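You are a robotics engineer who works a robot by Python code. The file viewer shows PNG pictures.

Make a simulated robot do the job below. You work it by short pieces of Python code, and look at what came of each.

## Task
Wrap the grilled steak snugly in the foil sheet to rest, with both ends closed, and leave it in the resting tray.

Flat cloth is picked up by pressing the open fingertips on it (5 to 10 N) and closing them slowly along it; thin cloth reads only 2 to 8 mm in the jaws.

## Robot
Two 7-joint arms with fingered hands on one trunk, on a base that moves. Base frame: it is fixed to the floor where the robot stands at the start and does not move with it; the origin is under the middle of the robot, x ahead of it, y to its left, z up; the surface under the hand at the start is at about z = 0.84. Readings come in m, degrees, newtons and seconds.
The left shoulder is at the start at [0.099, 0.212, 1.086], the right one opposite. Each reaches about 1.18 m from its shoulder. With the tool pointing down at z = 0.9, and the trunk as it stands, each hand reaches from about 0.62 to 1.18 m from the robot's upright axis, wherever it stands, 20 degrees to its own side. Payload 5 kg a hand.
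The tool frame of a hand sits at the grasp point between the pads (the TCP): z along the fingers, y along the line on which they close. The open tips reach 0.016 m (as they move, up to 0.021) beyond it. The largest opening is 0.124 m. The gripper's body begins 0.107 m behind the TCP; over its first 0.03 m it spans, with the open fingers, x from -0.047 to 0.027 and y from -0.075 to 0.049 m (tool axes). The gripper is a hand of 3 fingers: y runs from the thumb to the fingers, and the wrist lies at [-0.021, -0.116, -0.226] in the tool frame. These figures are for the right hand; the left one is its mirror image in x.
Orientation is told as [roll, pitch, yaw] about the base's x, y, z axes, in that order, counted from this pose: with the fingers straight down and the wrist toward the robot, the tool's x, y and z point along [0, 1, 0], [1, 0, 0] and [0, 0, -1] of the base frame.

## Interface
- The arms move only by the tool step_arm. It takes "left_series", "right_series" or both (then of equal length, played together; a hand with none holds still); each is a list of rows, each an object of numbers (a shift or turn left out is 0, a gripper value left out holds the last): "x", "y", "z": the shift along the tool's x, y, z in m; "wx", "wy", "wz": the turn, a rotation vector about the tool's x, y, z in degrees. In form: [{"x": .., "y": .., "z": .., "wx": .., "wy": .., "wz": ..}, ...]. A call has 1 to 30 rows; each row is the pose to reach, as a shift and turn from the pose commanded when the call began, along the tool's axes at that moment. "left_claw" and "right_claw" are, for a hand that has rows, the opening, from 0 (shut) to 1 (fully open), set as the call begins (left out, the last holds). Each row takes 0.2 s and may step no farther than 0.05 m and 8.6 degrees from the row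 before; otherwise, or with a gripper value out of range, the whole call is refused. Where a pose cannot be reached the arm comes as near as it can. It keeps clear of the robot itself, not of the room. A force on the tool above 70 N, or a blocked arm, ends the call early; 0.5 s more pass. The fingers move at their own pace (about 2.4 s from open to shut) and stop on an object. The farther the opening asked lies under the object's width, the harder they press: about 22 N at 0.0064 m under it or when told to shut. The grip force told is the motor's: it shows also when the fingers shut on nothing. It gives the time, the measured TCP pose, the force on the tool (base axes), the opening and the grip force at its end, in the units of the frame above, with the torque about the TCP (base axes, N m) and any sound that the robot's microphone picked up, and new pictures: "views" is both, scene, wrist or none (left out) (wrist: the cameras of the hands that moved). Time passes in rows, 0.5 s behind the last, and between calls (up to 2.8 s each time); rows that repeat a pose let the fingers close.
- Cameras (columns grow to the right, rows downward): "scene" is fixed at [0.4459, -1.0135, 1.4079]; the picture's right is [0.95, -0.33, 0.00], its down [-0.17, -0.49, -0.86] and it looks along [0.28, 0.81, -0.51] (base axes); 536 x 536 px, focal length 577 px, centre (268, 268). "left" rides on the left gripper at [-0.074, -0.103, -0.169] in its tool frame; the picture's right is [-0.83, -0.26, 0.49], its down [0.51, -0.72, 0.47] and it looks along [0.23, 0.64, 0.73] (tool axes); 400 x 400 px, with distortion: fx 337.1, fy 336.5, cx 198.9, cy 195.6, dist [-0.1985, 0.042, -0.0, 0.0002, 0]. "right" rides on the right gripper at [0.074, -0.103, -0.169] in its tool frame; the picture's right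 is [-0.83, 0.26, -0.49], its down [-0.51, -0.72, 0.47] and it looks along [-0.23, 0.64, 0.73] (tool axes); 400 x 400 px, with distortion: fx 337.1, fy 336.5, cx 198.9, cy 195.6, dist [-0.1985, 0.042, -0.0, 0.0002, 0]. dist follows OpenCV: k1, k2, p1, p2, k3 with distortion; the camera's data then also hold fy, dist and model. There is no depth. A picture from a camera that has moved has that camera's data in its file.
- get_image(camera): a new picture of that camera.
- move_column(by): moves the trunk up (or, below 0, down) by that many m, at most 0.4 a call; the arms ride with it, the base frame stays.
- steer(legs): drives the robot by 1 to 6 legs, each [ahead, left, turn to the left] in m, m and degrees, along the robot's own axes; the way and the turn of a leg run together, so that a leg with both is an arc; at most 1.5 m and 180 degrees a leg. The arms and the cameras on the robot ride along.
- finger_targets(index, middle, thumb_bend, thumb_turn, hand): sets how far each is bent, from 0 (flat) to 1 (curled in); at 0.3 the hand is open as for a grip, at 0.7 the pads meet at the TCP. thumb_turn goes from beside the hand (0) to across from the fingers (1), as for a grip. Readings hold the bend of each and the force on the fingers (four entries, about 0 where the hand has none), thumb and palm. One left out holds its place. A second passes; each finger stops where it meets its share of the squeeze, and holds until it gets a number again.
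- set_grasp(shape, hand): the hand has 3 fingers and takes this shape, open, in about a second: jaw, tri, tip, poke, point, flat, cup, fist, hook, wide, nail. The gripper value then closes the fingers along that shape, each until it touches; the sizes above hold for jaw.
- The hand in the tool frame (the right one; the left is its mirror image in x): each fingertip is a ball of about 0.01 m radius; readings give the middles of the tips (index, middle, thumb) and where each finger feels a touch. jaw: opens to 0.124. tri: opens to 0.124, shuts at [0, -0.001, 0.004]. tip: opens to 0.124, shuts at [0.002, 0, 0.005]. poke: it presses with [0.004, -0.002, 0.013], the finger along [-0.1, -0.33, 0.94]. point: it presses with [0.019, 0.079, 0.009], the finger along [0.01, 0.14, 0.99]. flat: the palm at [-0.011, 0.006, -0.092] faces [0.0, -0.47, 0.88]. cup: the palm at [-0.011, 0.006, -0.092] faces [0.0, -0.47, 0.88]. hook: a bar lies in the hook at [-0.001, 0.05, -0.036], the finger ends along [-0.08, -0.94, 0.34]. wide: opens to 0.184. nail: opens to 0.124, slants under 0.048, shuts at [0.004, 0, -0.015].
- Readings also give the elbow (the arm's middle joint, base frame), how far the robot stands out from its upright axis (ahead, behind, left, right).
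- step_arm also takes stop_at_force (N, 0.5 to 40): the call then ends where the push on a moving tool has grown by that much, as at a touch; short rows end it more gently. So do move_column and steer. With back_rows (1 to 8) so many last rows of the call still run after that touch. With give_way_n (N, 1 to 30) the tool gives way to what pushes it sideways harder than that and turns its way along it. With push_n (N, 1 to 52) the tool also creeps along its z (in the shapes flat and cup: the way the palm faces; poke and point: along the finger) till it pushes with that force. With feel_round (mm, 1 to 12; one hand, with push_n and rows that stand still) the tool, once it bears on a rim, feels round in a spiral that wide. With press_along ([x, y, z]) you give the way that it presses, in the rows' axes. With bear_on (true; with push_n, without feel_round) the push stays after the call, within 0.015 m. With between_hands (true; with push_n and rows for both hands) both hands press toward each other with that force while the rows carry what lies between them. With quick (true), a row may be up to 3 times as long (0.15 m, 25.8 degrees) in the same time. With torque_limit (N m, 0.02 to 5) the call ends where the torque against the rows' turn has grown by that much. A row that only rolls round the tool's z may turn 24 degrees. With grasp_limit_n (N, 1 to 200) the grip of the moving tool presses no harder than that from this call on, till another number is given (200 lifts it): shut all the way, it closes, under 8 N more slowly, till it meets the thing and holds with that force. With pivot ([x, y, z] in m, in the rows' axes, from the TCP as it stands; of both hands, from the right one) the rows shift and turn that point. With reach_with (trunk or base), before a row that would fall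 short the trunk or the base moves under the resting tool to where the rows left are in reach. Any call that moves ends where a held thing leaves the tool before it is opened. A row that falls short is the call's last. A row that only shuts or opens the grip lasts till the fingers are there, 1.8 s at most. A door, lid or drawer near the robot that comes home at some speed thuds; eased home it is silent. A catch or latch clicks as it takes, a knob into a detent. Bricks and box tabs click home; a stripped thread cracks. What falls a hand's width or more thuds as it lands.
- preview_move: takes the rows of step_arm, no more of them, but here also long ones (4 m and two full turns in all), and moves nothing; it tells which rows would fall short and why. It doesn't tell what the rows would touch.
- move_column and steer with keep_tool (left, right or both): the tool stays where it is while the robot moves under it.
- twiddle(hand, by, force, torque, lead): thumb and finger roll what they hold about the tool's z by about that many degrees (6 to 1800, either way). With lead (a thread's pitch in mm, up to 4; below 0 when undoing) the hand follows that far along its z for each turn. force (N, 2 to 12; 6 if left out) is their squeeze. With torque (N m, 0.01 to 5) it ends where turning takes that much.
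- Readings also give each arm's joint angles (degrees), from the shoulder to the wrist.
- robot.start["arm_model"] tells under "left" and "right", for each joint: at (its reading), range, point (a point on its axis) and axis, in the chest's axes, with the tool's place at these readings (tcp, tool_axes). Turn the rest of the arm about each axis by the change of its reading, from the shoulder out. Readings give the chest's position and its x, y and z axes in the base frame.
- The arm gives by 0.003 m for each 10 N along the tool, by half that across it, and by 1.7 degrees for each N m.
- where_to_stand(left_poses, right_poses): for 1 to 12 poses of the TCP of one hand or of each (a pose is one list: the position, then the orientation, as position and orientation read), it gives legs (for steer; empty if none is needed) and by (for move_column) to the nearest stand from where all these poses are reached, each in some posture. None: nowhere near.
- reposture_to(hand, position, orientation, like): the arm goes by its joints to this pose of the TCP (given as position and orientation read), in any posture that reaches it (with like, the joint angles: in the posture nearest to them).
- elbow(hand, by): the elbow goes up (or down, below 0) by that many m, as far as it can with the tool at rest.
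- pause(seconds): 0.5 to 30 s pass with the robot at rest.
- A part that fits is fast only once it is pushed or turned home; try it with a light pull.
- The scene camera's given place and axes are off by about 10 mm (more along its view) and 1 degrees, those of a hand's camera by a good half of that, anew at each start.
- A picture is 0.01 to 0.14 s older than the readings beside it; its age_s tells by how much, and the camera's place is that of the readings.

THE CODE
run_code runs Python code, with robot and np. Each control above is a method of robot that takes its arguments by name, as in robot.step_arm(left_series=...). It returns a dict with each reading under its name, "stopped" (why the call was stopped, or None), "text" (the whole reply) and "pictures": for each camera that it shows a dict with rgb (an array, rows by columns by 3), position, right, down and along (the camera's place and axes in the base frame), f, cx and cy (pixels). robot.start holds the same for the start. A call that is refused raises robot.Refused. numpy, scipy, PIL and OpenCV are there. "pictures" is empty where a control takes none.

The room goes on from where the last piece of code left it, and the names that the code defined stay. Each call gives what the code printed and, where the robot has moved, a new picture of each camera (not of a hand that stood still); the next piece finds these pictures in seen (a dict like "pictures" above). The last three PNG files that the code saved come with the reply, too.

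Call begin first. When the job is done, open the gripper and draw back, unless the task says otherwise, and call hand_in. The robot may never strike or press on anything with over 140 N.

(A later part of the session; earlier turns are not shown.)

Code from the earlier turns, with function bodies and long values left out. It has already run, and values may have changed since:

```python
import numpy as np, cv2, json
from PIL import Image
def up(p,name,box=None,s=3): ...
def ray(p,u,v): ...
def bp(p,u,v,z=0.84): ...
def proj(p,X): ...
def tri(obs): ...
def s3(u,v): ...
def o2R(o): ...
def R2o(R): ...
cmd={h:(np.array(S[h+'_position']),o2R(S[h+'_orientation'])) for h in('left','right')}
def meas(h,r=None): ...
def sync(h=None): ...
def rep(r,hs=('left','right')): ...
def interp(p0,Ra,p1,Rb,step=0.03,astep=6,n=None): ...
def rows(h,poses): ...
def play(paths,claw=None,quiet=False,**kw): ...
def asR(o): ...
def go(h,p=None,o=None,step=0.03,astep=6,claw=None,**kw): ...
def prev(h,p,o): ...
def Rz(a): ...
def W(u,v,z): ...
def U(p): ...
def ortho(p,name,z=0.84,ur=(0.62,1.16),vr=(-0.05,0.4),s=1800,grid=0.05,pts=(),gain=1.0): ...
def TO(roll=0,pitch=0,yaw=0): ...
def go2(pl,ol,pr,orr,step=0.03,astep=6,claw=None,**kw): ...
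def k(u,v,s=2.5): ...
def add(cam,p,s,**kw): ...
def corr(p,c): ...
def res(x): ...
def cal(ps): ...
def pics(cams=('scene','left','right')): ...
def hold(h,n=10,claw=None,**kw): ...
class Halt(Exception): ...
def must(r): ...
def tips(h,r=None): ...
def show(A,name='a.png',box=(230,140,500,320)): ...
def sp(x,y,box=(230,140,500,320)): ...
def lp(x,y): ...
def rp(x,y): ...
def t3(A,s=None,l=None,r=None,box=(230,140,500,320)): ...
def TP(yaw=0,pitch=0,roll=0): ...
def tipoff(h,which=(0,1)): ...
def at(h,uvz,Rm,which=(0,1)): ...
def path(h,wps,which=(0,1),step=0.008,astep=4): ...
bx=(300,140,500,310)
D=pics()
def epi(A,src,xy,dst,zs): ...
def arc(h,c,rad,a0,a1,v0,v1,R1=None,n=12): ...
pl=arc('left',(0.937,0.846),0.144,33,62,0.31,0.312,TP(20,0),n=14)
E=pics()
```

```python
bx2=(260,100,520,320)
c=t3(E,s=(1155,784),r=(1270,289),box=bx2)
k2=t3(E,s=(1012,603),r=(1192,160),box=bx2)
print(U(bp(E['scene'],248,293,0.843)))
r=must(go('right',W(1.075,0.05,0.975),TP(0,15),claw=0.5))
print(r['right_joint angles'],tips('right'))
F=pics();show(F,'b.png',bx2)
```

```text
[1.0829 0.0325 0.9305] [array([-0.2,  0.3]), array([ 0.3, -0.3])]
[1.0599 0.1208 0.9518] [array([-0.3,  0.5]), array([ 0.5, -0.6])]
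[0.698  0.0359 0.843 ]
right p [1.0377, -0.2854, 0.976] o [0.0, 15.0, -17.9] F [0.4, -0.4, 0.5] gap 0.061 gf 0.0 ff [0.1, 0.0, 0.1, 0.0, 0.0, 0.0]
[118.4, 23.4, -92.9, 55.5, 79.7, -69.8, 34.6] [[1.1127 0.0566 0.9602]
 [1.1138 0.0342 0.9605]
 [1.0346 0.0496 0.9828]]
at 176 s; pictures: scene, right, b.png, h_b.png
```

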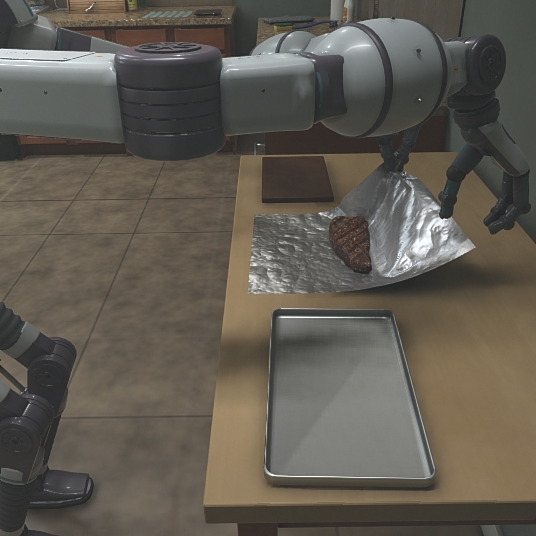

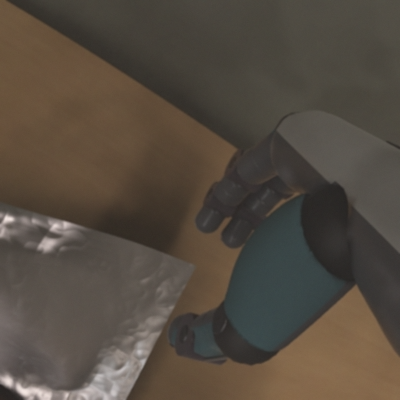

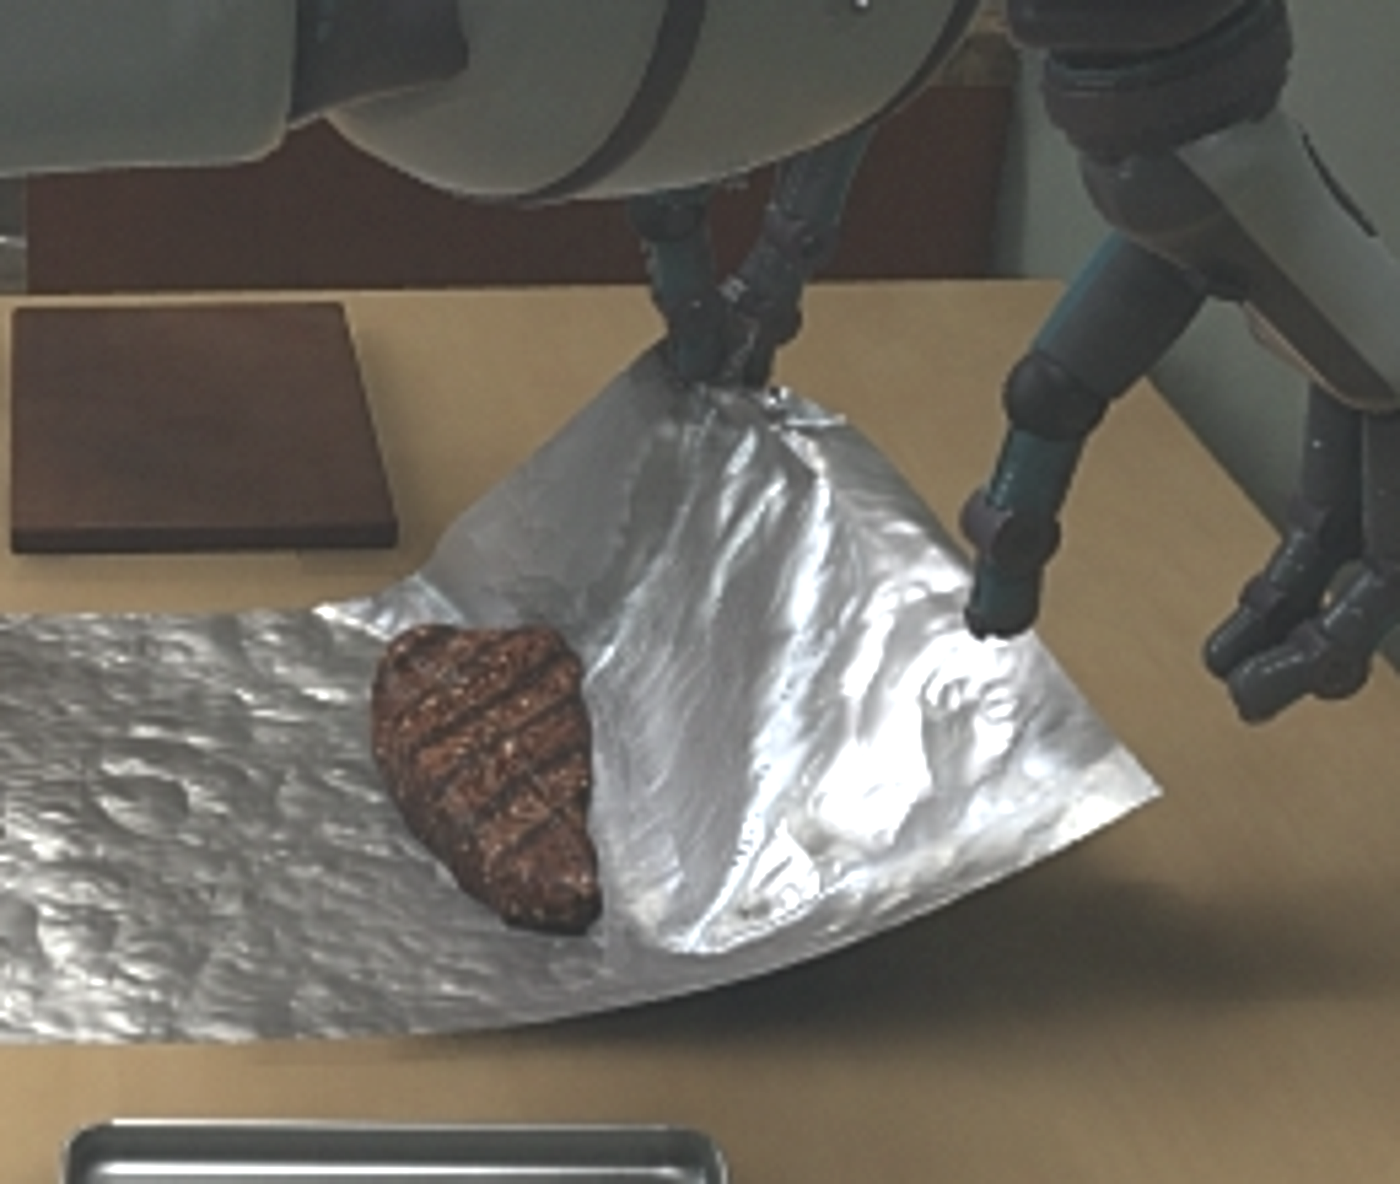

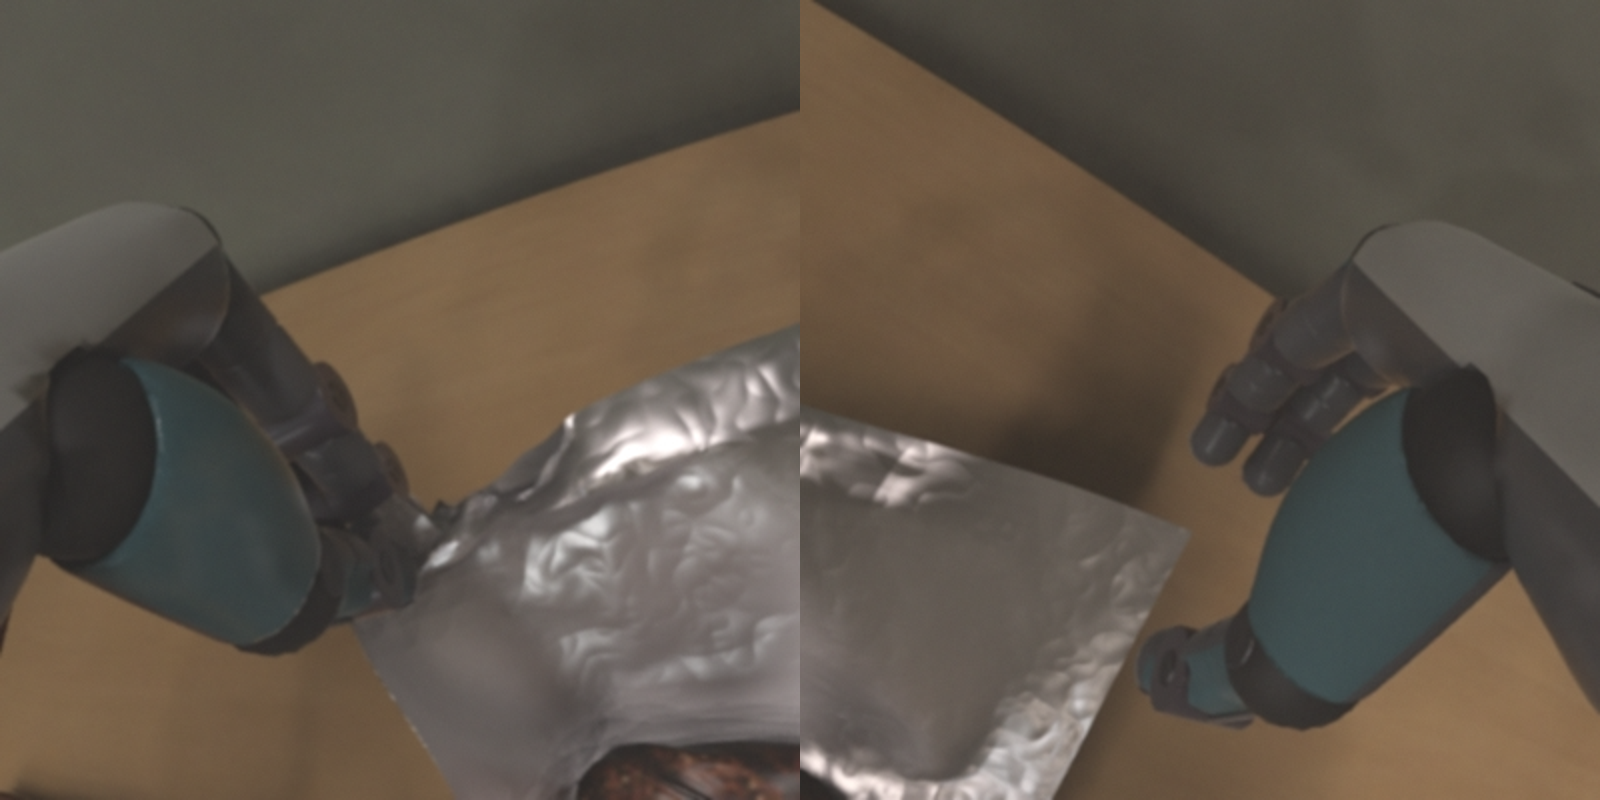

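```python
r=must(go('right',W(1.070,0.062,0.955),TP(8,25),step=0.01))
r=must(go('right',W(1.066,0.062,0.926),step=0.006))
r=hold('right',9,claw=0,grasp_limit_n=12)
F=pics();show(F,'b.png',bx2)
```

```text
right p [1.0357, -0.2724, 0.9556] o [0.0, 25.1, -10.0] F [-0.1, 0.4, 0.2] gap 0.0611 gf 0.1 ff [0.0, 0.1, 0.0, 0.0, 0.0, 0.0]
right p [1.0315, -0.2706, 0.9254] o [0.0, 25.1, -10.0] F [0.2, -0.2, -0.1] gap 0.0611 gf 0.2 ff [0.0, 0.0, 0.0, 0.1, 0.0, 0.0]
right p [1.0314, -0.2707, 0.9254] o [0.0, 25.1, -10.0] F [-0.7, 1.2, 0.5] gap 0.0 gf 11.3 ff [0.0, 0.0, 0.0, 0.0, 0.0, 0.0]
at 184 s; pictures: scene, right, b.png, h_b.png
```

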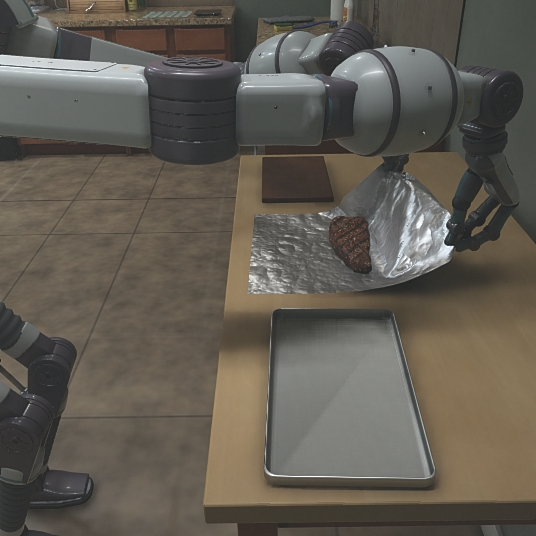

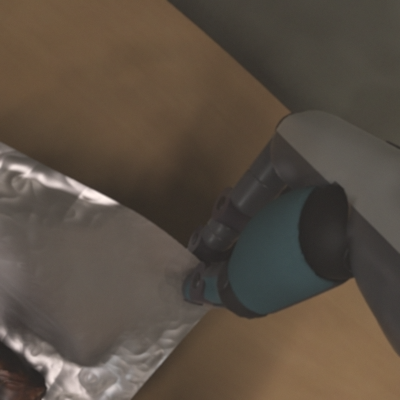

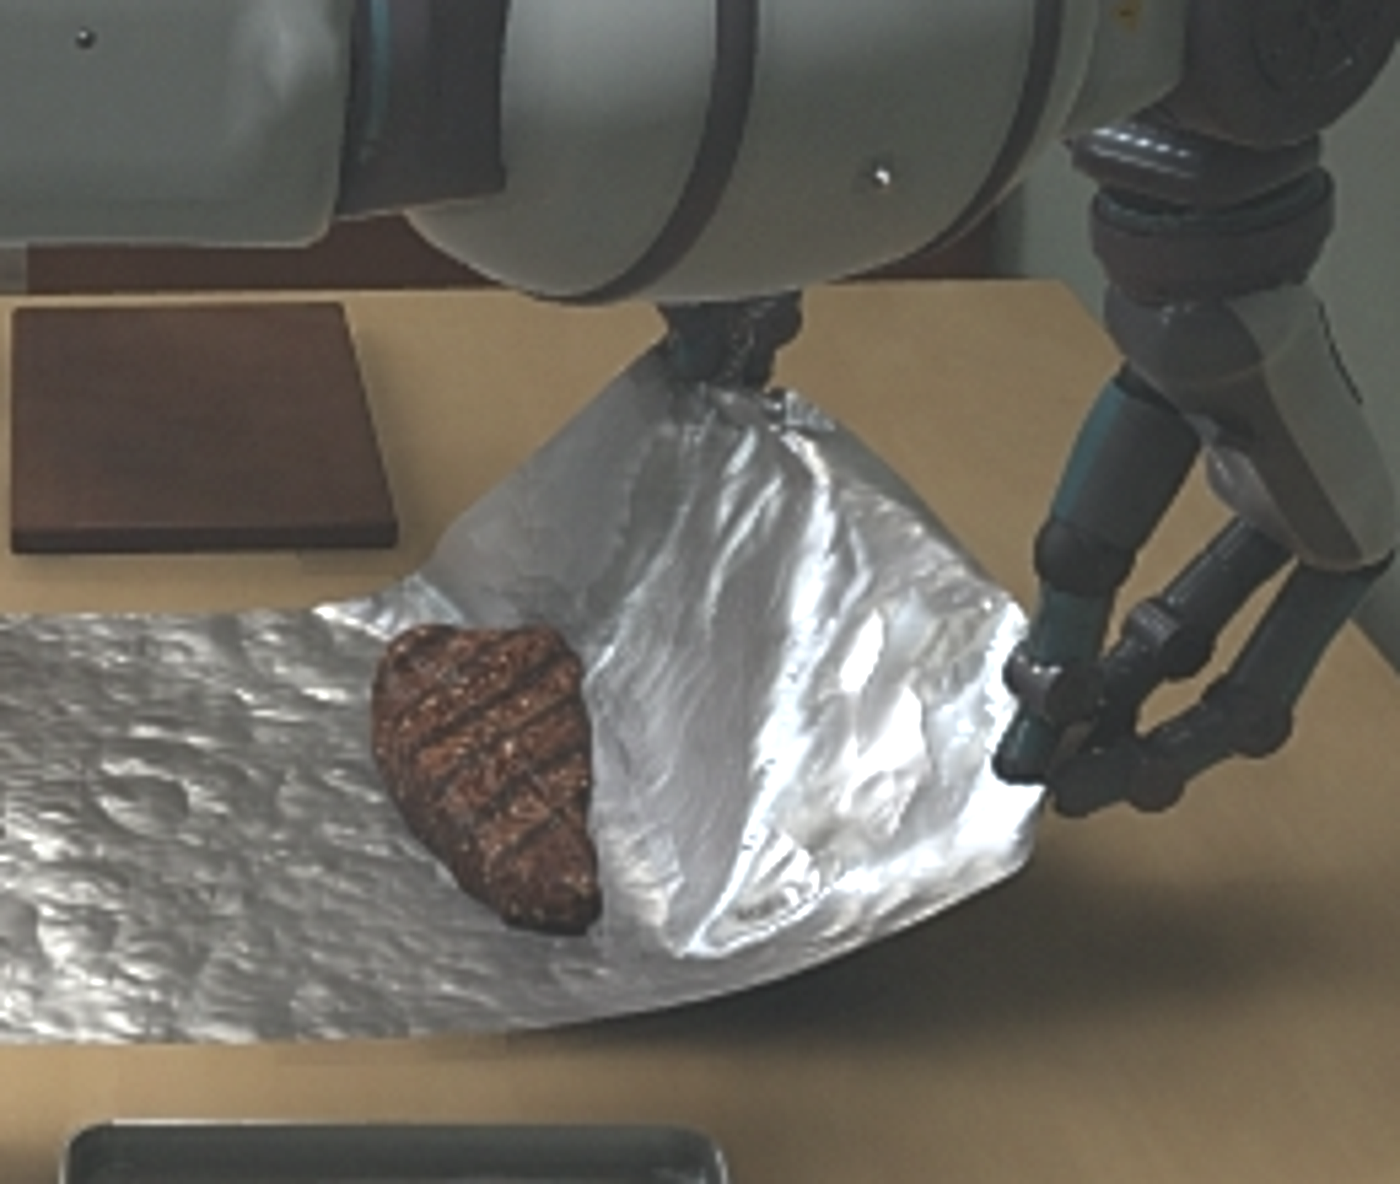

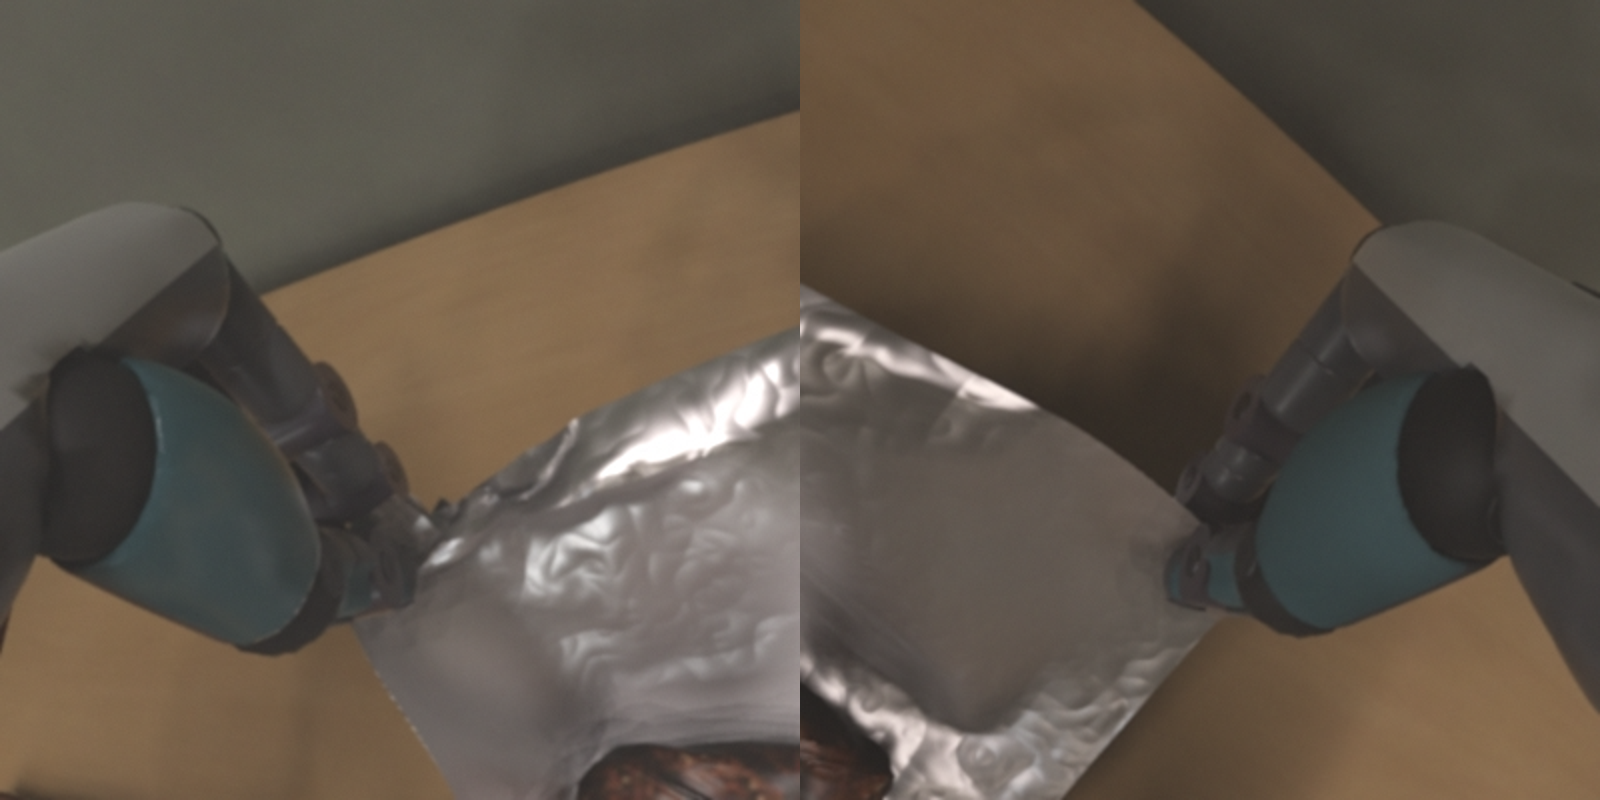

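```python
def poly(h,wps,n):
    "TCP waypoints (uvz,R), n rows for each leg"
    p,Ra=cmd[h];out=[]
    for (uvz,Rb),m in zip(wps,n):
        Rb=Ra if Rb is None else Rb;out+=interp(p,Ra,W(*uvz),Rb,n=m);p,Ra=W(*uvz),Rb
    return out
pl=poly('left',[((1.000,0.314,0.972),TP(15,0)),((0.975,0.318,0.982),TP(8,-5)),((0.938,0.322,0.984),TP(0,-12)),((0.895,0.322,0.975),TP(0,-20))],[6,6,6,6])
pr=poly('right',[((1.025,0.058,0.965),TP(5,12)),((0.975,0.056,0.990),TP(2,0)),((0.925,0.056,0.994),TP(0,-12)),((0.878,0.056,0.984),TP(0,-20))],[6,6,6,6])
r=play({'left':pl,'right':pr})
F=pics();show(F,'b.png',(230,100,490,320))
```

```text
left p [0.9493, 0.0296, 0.9769] o [-0.3, -20.0, -18.1] F [0.2, -0.1, -0.6] gap 0.0 gf 11.8 ff [0.0, 0.1, 0.0, 0.0, 0.0, 0.0]
right p [0.8516, -0.2185, 0.9852] o [0.0, -20.1, -17.8] F [0.7, 0.2, -0.9] gap 0.0 gf 11.8 ff [0.1, 0.0, 0.0, 0.1, 0.1, 0.0]
at 189 s; pictures: scene, right, left, b.png, h_b.png
```

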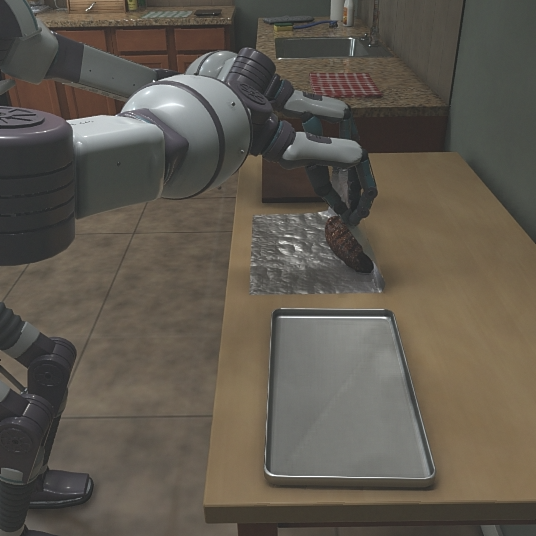

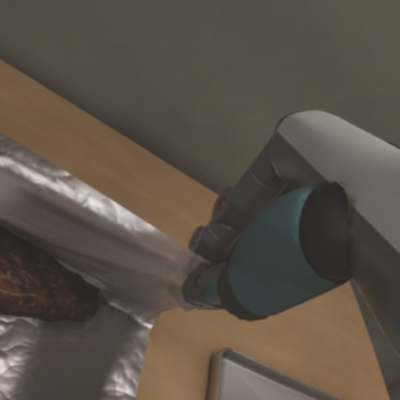

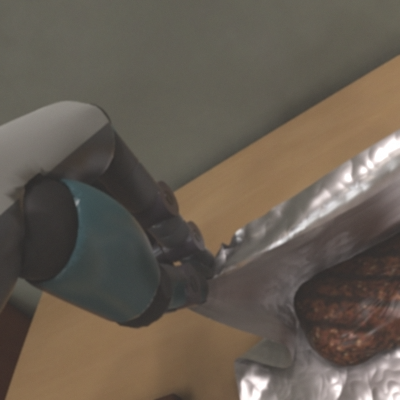

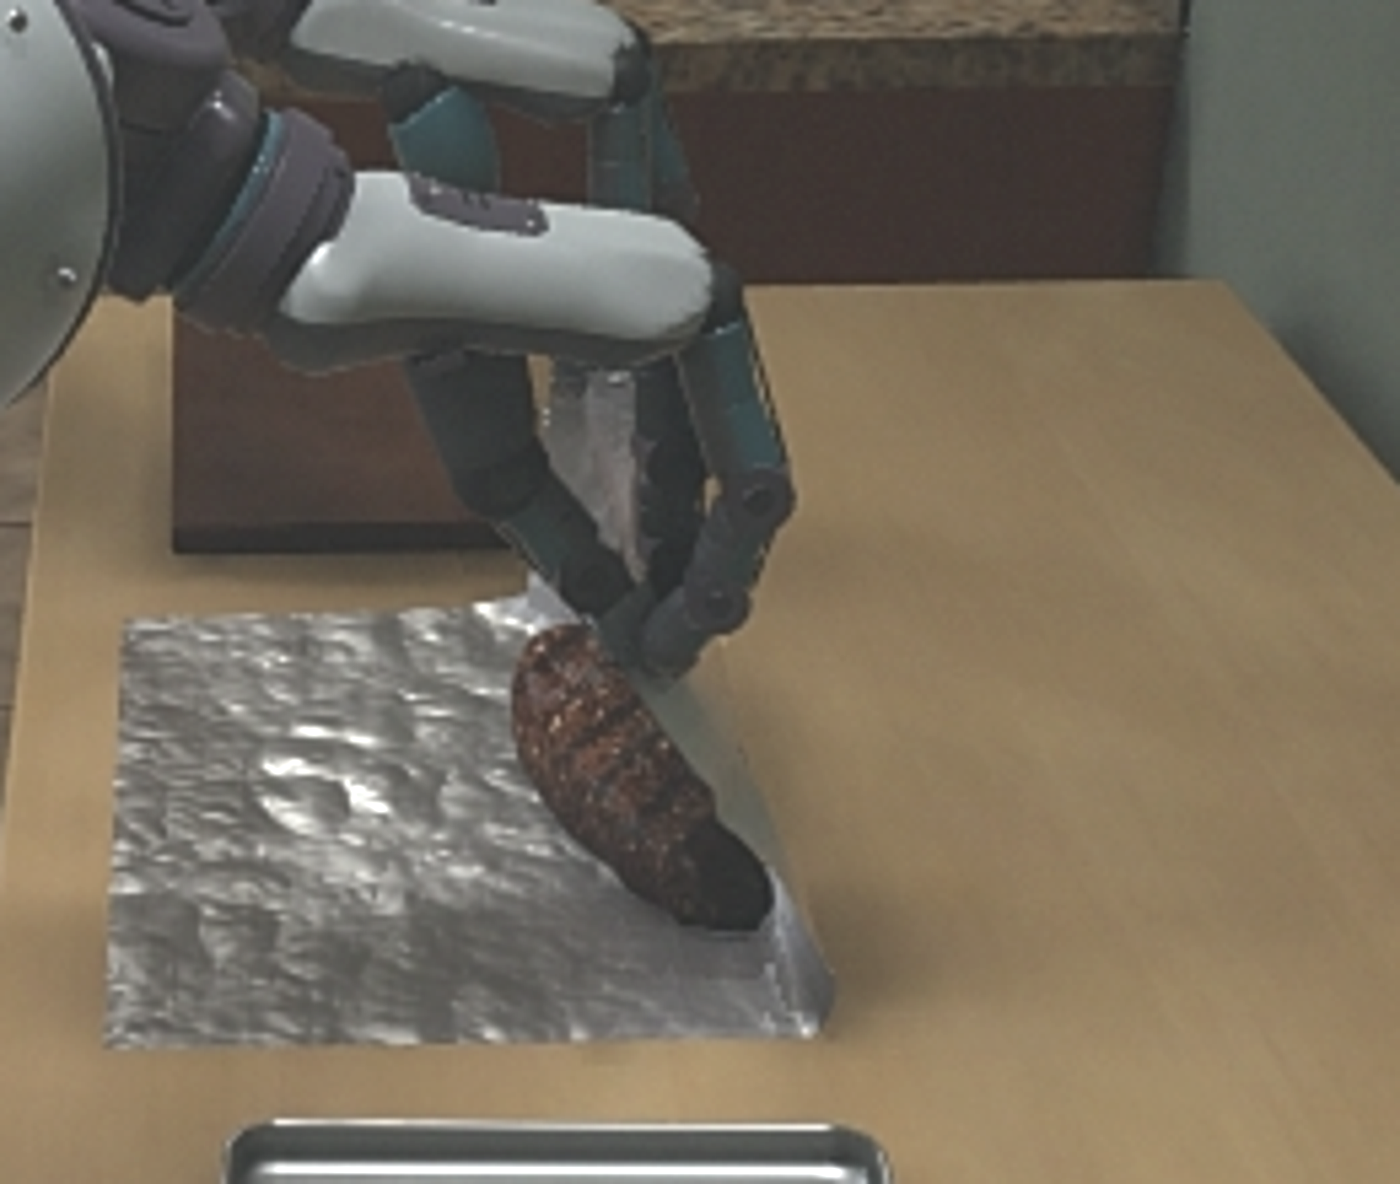

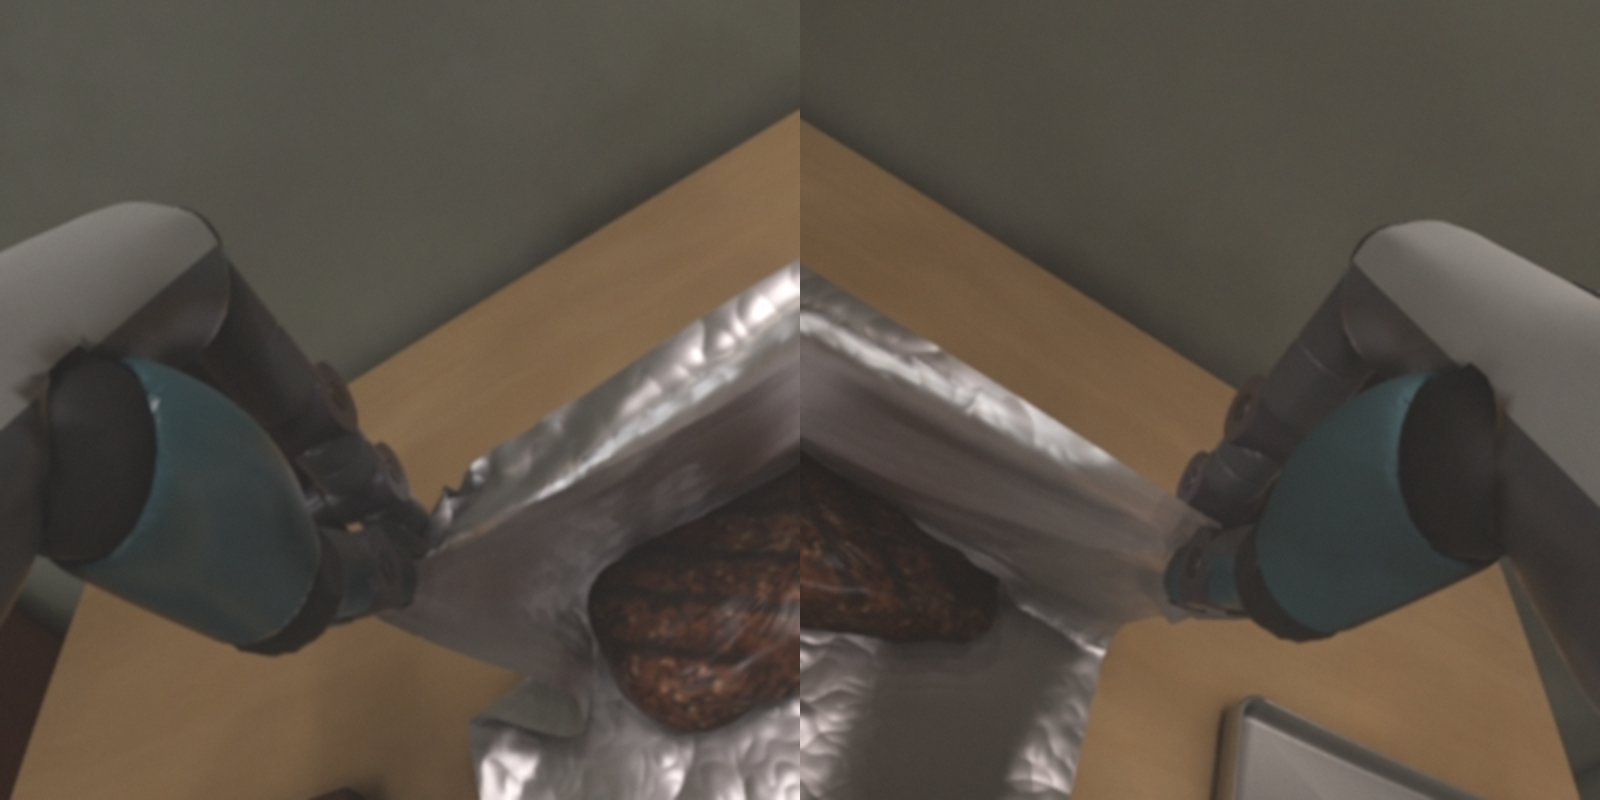

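```python
def arc2(h,c,rad,a0,a1,v,R1,n=18):
    return arc(h,c,rad,a0,a1,v,v,R1,n)
pl=arc2('left',(0.925,0.872),(0.107,0.104),106.5,178,0.322,TP(0,-42),n=20)
pr=arc2('right',(0.925,0.868),(0.125,0.121),112,177,0.056,TP(0,-42),n=20)
print(robot.preview_move(left_series=rows('left',pl),right_series=rows('right',pr))['text'])
r=play({'left':pl,'right':pr})
print(r['left_elbow'],r['right_elbow'],r['left_joint angles'],r['right_joint angles'])
F=pics();show(F,'b.png',(210,140,430,320))
```

```text
every row is in reach
left fingertips at the last pose, as now bent (base frame): [[0.883, 0.043, 0.875], [0.889, 0.066, 0.874], [0.875, 0.056, 0.866]]
right fingertips at the last pose, as now bent (base frame): [[0.789, -0.19, 0.873], [0.778, -0.212, 0.871], [0.776, -0.195, 0.863]]
left p [0.8787, 0.053, 0.8776] o [0.0, -41.7, -18.3] F [0.7, 0.6, -0.5] gap 0.0 gf 12.3 ff [0.0, 0.1, 0.1, 0.0, 0.0, 0.0]
right p [0.7804, -0.1968, 0.874] o [-0.1, -42.2, -17.9] F [0.7, 0.0, 0.0] gap 0.0 gf 11.6 ff [0.0, 0.0, 0.0, 0.1, 0.0, 0.0]
[0.5862, 0.5852, 0.9533] [0.3348, -0.5011, 1.114] [61.3, 47.7, -62.3, 125.0, -24.6, -67.4, 79.9] [97.9, 51.9, -106.9, 126.9, -22.5, -79.0, 105.7]
at 194 s; pictures: scene, right, left, b.png, h_b.png
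```

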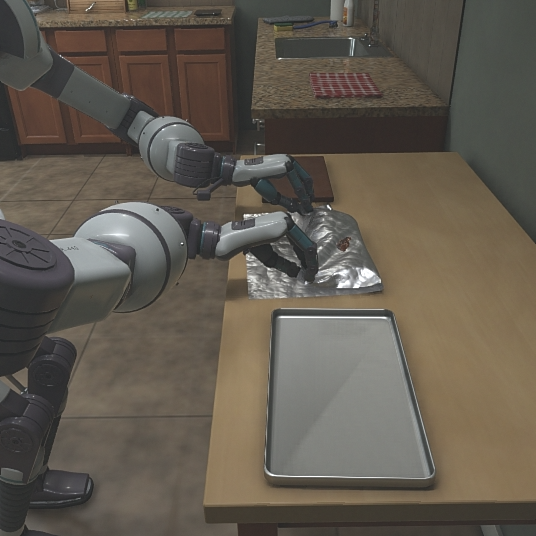

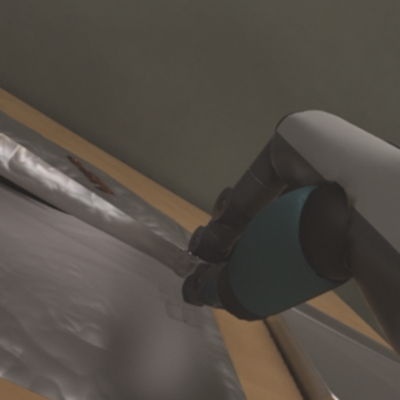

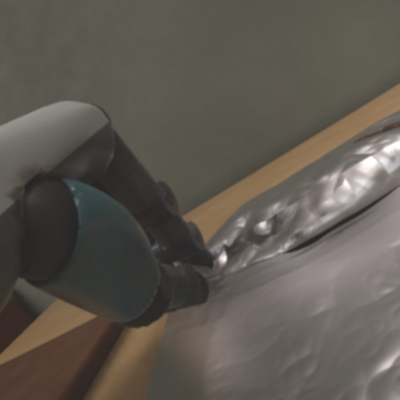

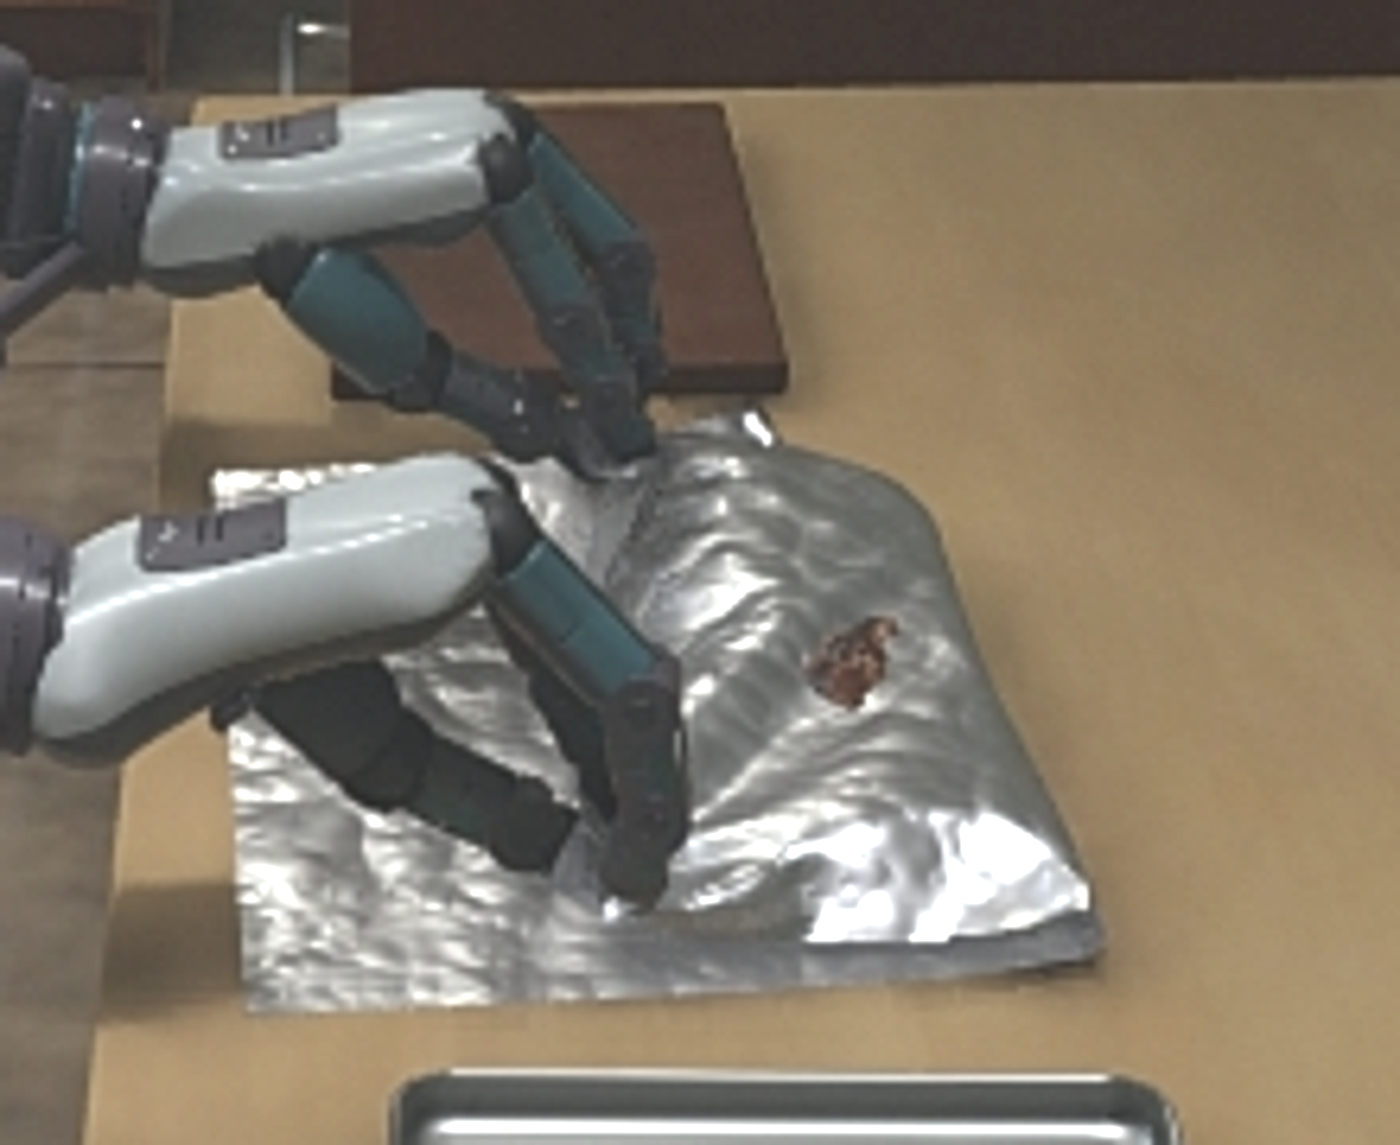

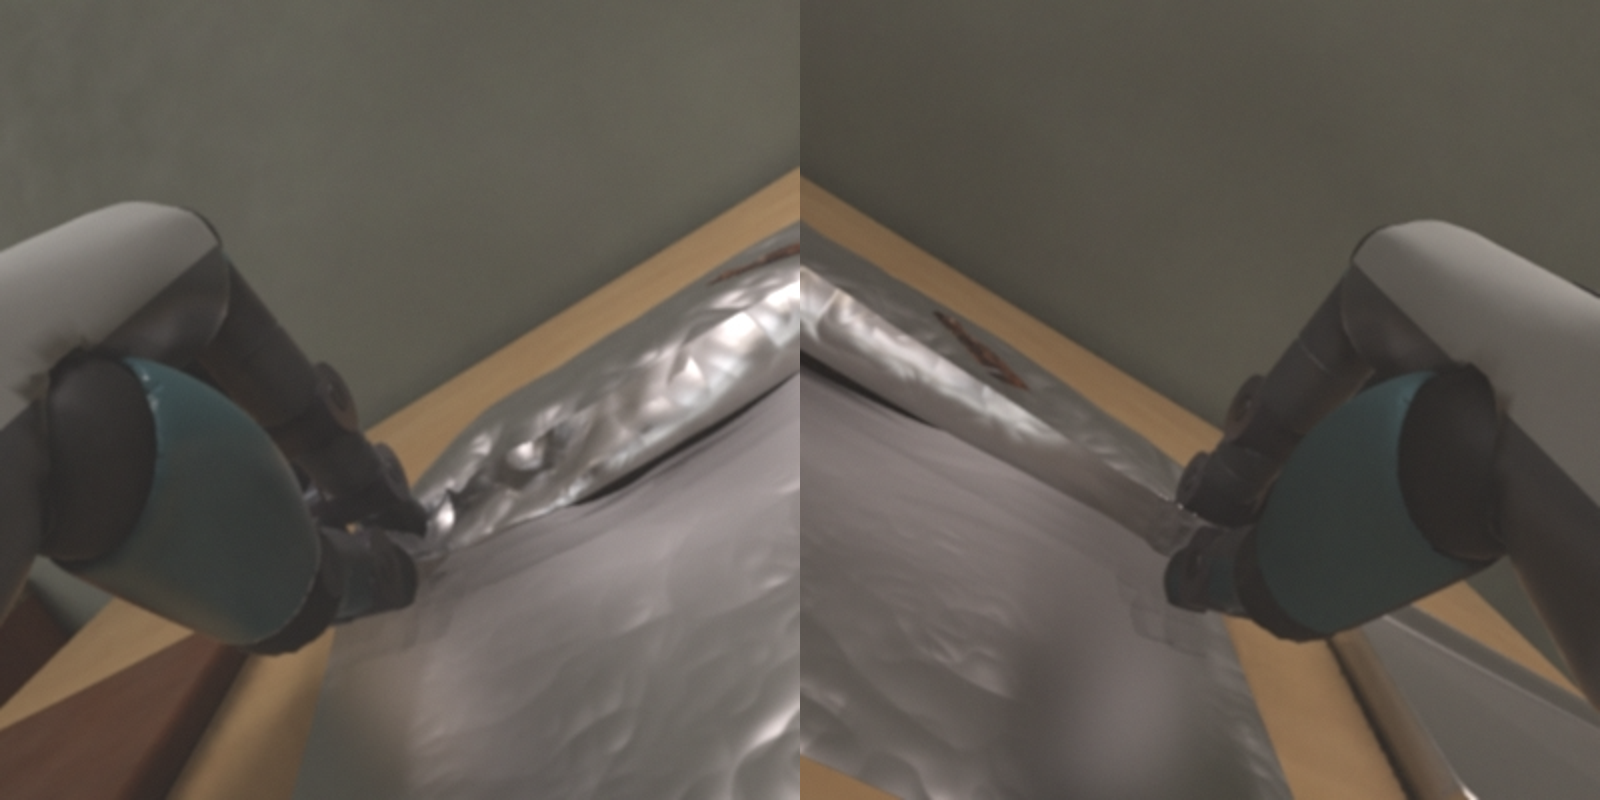

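```python
r=play({'left':[cmd['left']]*4,'right':[cmd['right']]*4},claw={'left':0.2,'right':0.2})
pl=poly('left',[((0.785,0.322,0.888),None),((0.77,0.33,0.93),TP(0,-30))],[7,5])
pr=poly('right',[((0.768,0.056,0.886),None),((0.76,0.05,0.93),TP(0,-30))],[7,5])
r=play({'left':pl,'right':pr})
r=go2(W(0.86,0.31,0.97),TP(0,0),W(0.86,0.02,0.97),TP(10,0))
F=pics();show(F,'b.png',(210,140,430,320))
```

```text
left p [0.8785, 0.0532, 0.8778] o [0.0, -41.7, -18.3] F [-0.6, 0.1, 0.2] gap 0.024 gf 0.0 ff [0.0, 0.0, 0.1, 0.0, 0.1, 0.1]
right p [0.7802, -0.1969, 0.874] o [-0.1, -42.2, -17.9] F [0.5, -0.7, 0.4] gap 0.0256 gf 0.0 ff [0.0, 0.0, 0.1, 0.0, 0.0, 0.0]
left p [0.833, 0.076, 0.9308] o [0.1, -30.1, -18.1] F [-0.6, -0.2, -0.3] gap 0.024 gf 0.0 ff [0.0, 0.0, 0.1, 0.0, 0.0, 0.0]
right p [0.7361, -0.1884, 0.9306] o [0.3, -30.2, -18.1] F [-0.1, -0.2, 0.2] gap 0.0256 gf 0.0 ff [0.1, 0.0, 0.0, 0.1, 0.0, 0.1]
left p [0.9141, 0.0303, 0.9698] o [0.1, -0.2, -18.1] F [-0.2, -1.0, -0.1] gap 0.024 gf 0.2 ff [0.0, 0.0, 0.0, 0.0, 0.0, 0.1]
right p [0.824, -0.2475, 0.9687] o [0.2, -0.3, -8.0] F [0.0, 0.6, -0.4] gap 0.0257 gf 0.0 ff [0.1, 0.0, 0.1, 0.0, 0.0, 0.1]
at 200 s; pictures: scene, right, left, b.png, h_b.png
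```

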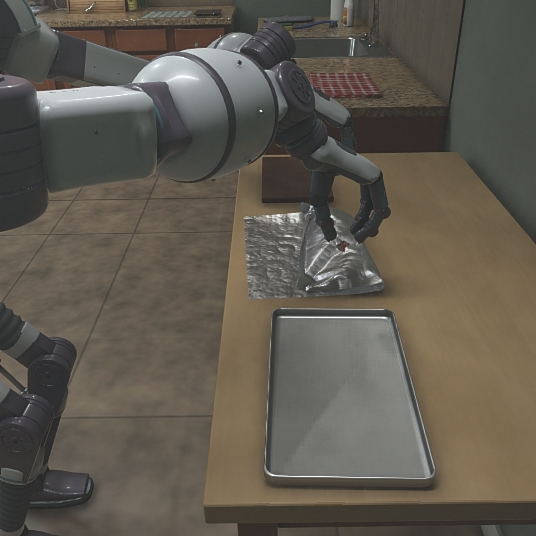

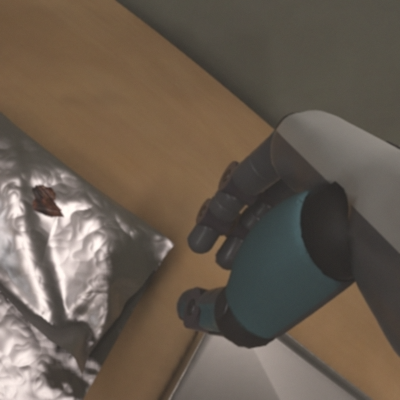

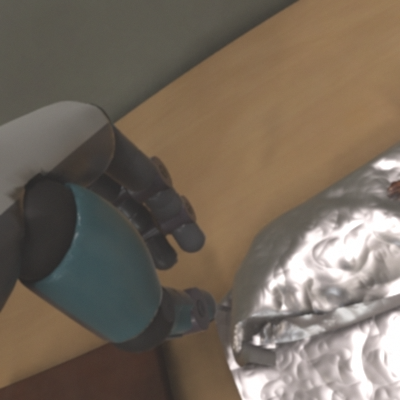

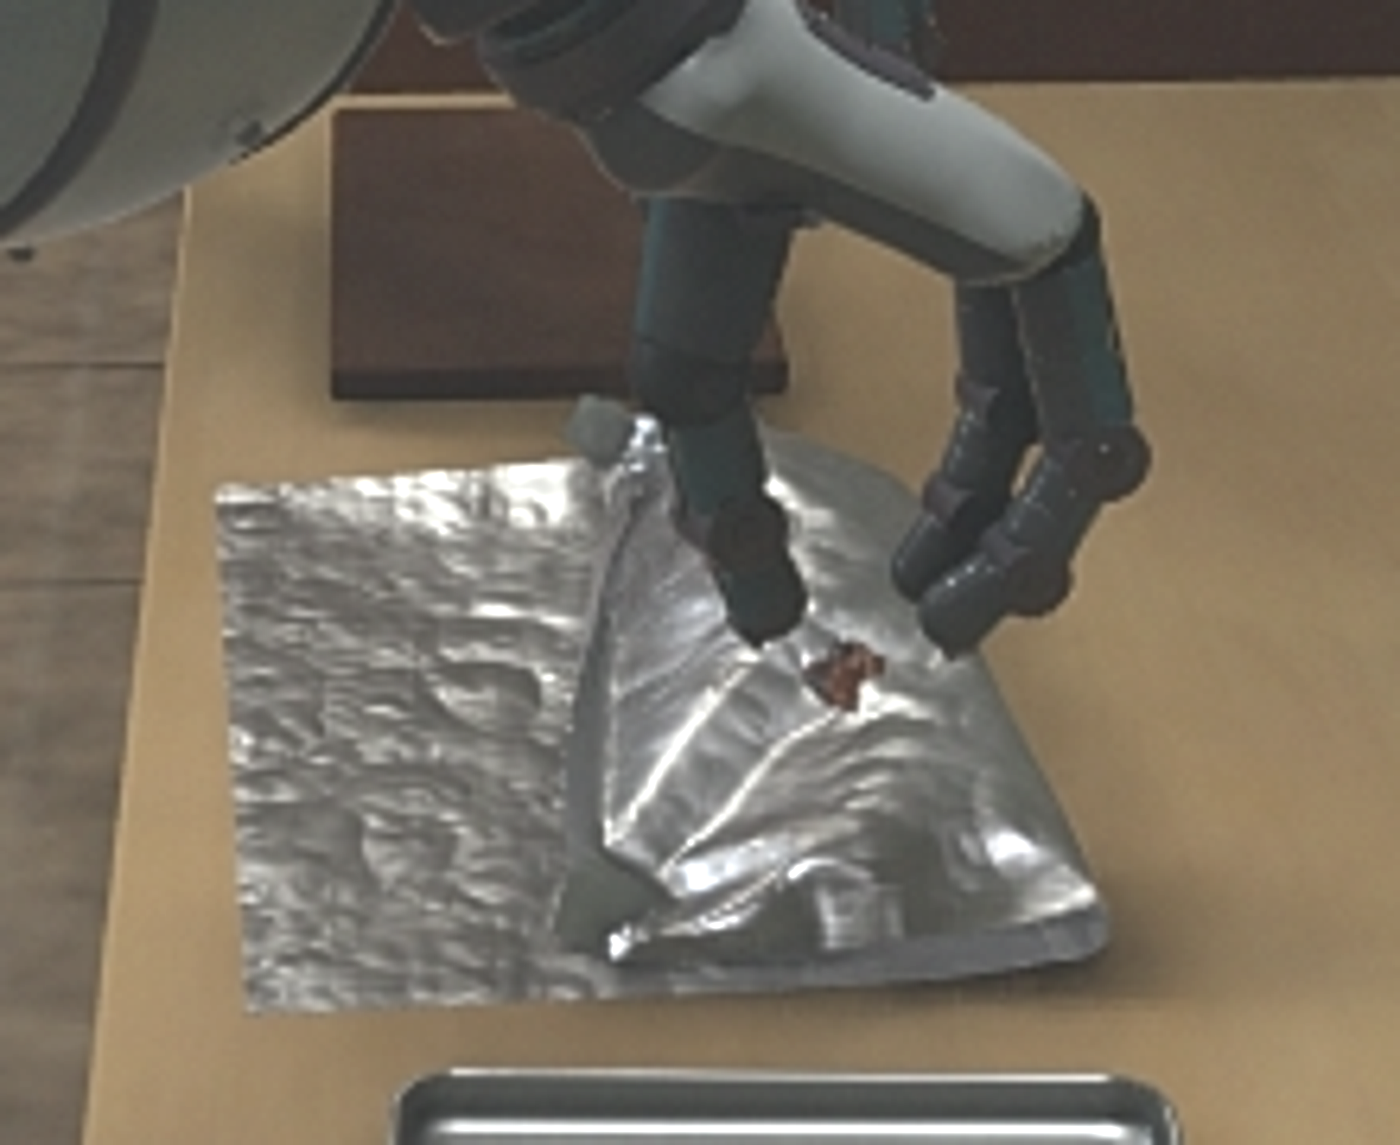

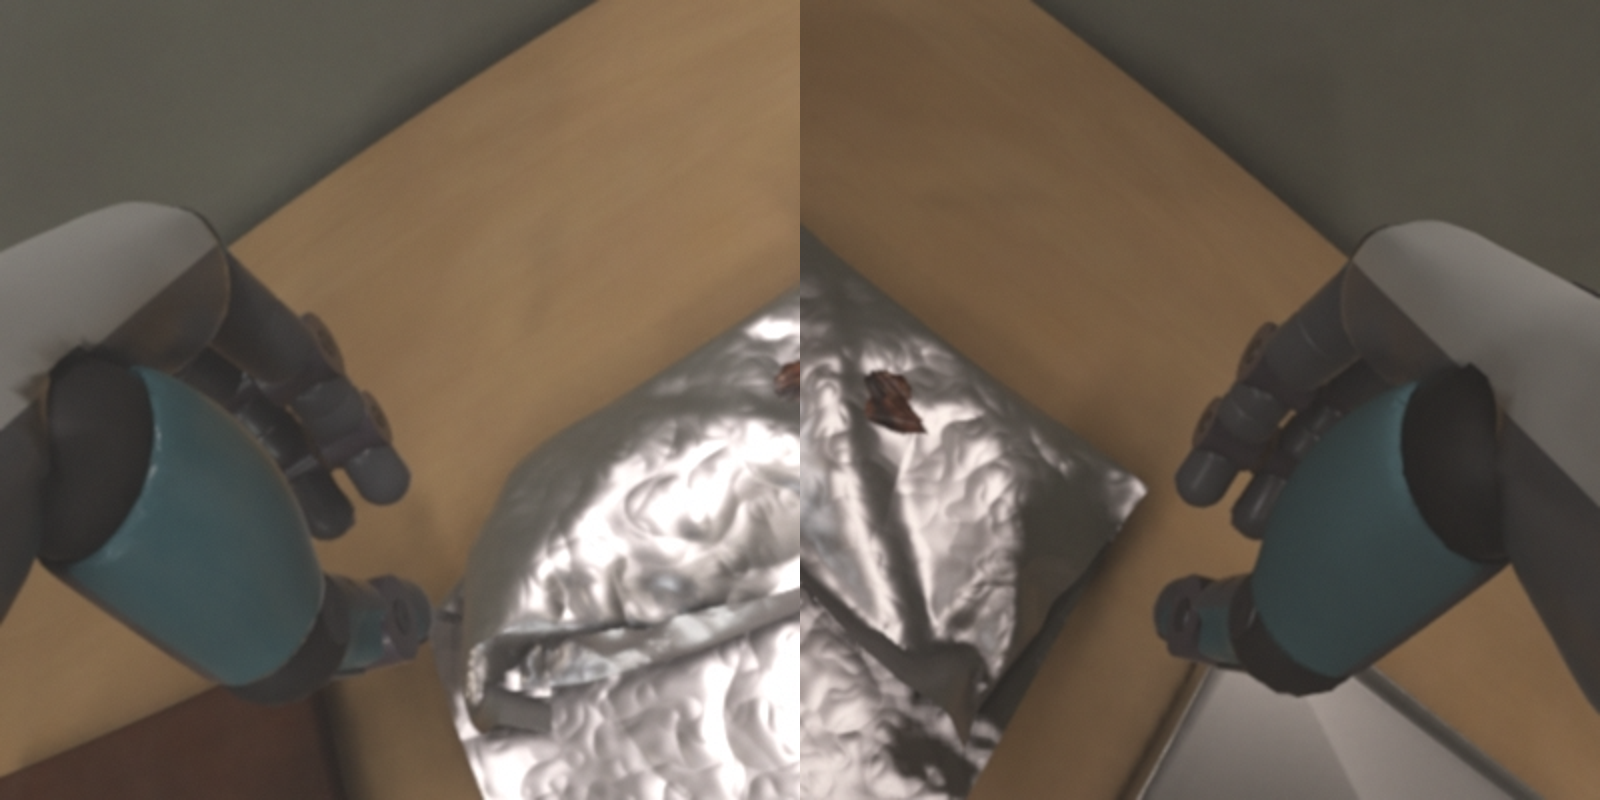

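```python
def overview(cu=0.83,cv=0.18,z=0.865,name='a.png',du=0.17,dv=0.2,move=True,s=2400):
    if move:
        must(go2(W(cu-0.03,cv+0.16,1.02),TP(-5,12),W(cu-0.03,cv-0.16,1.02),TP(5,12),quiet=True))
    A=pics()
    ims=[ortho(A[h],None,z,(cu-du,cu+du),(cv-dv,cv+dv),s=s,grid=0.02) for h in('left','right')]
    Image.fromarray(np.vstack(ims)).save(name);return A
F=overview()
show(F,'b.png',(210,140,430,320))
```

```text
at 201 s; pictures: scene, right, left, a.png, b.png, h_b.png
```

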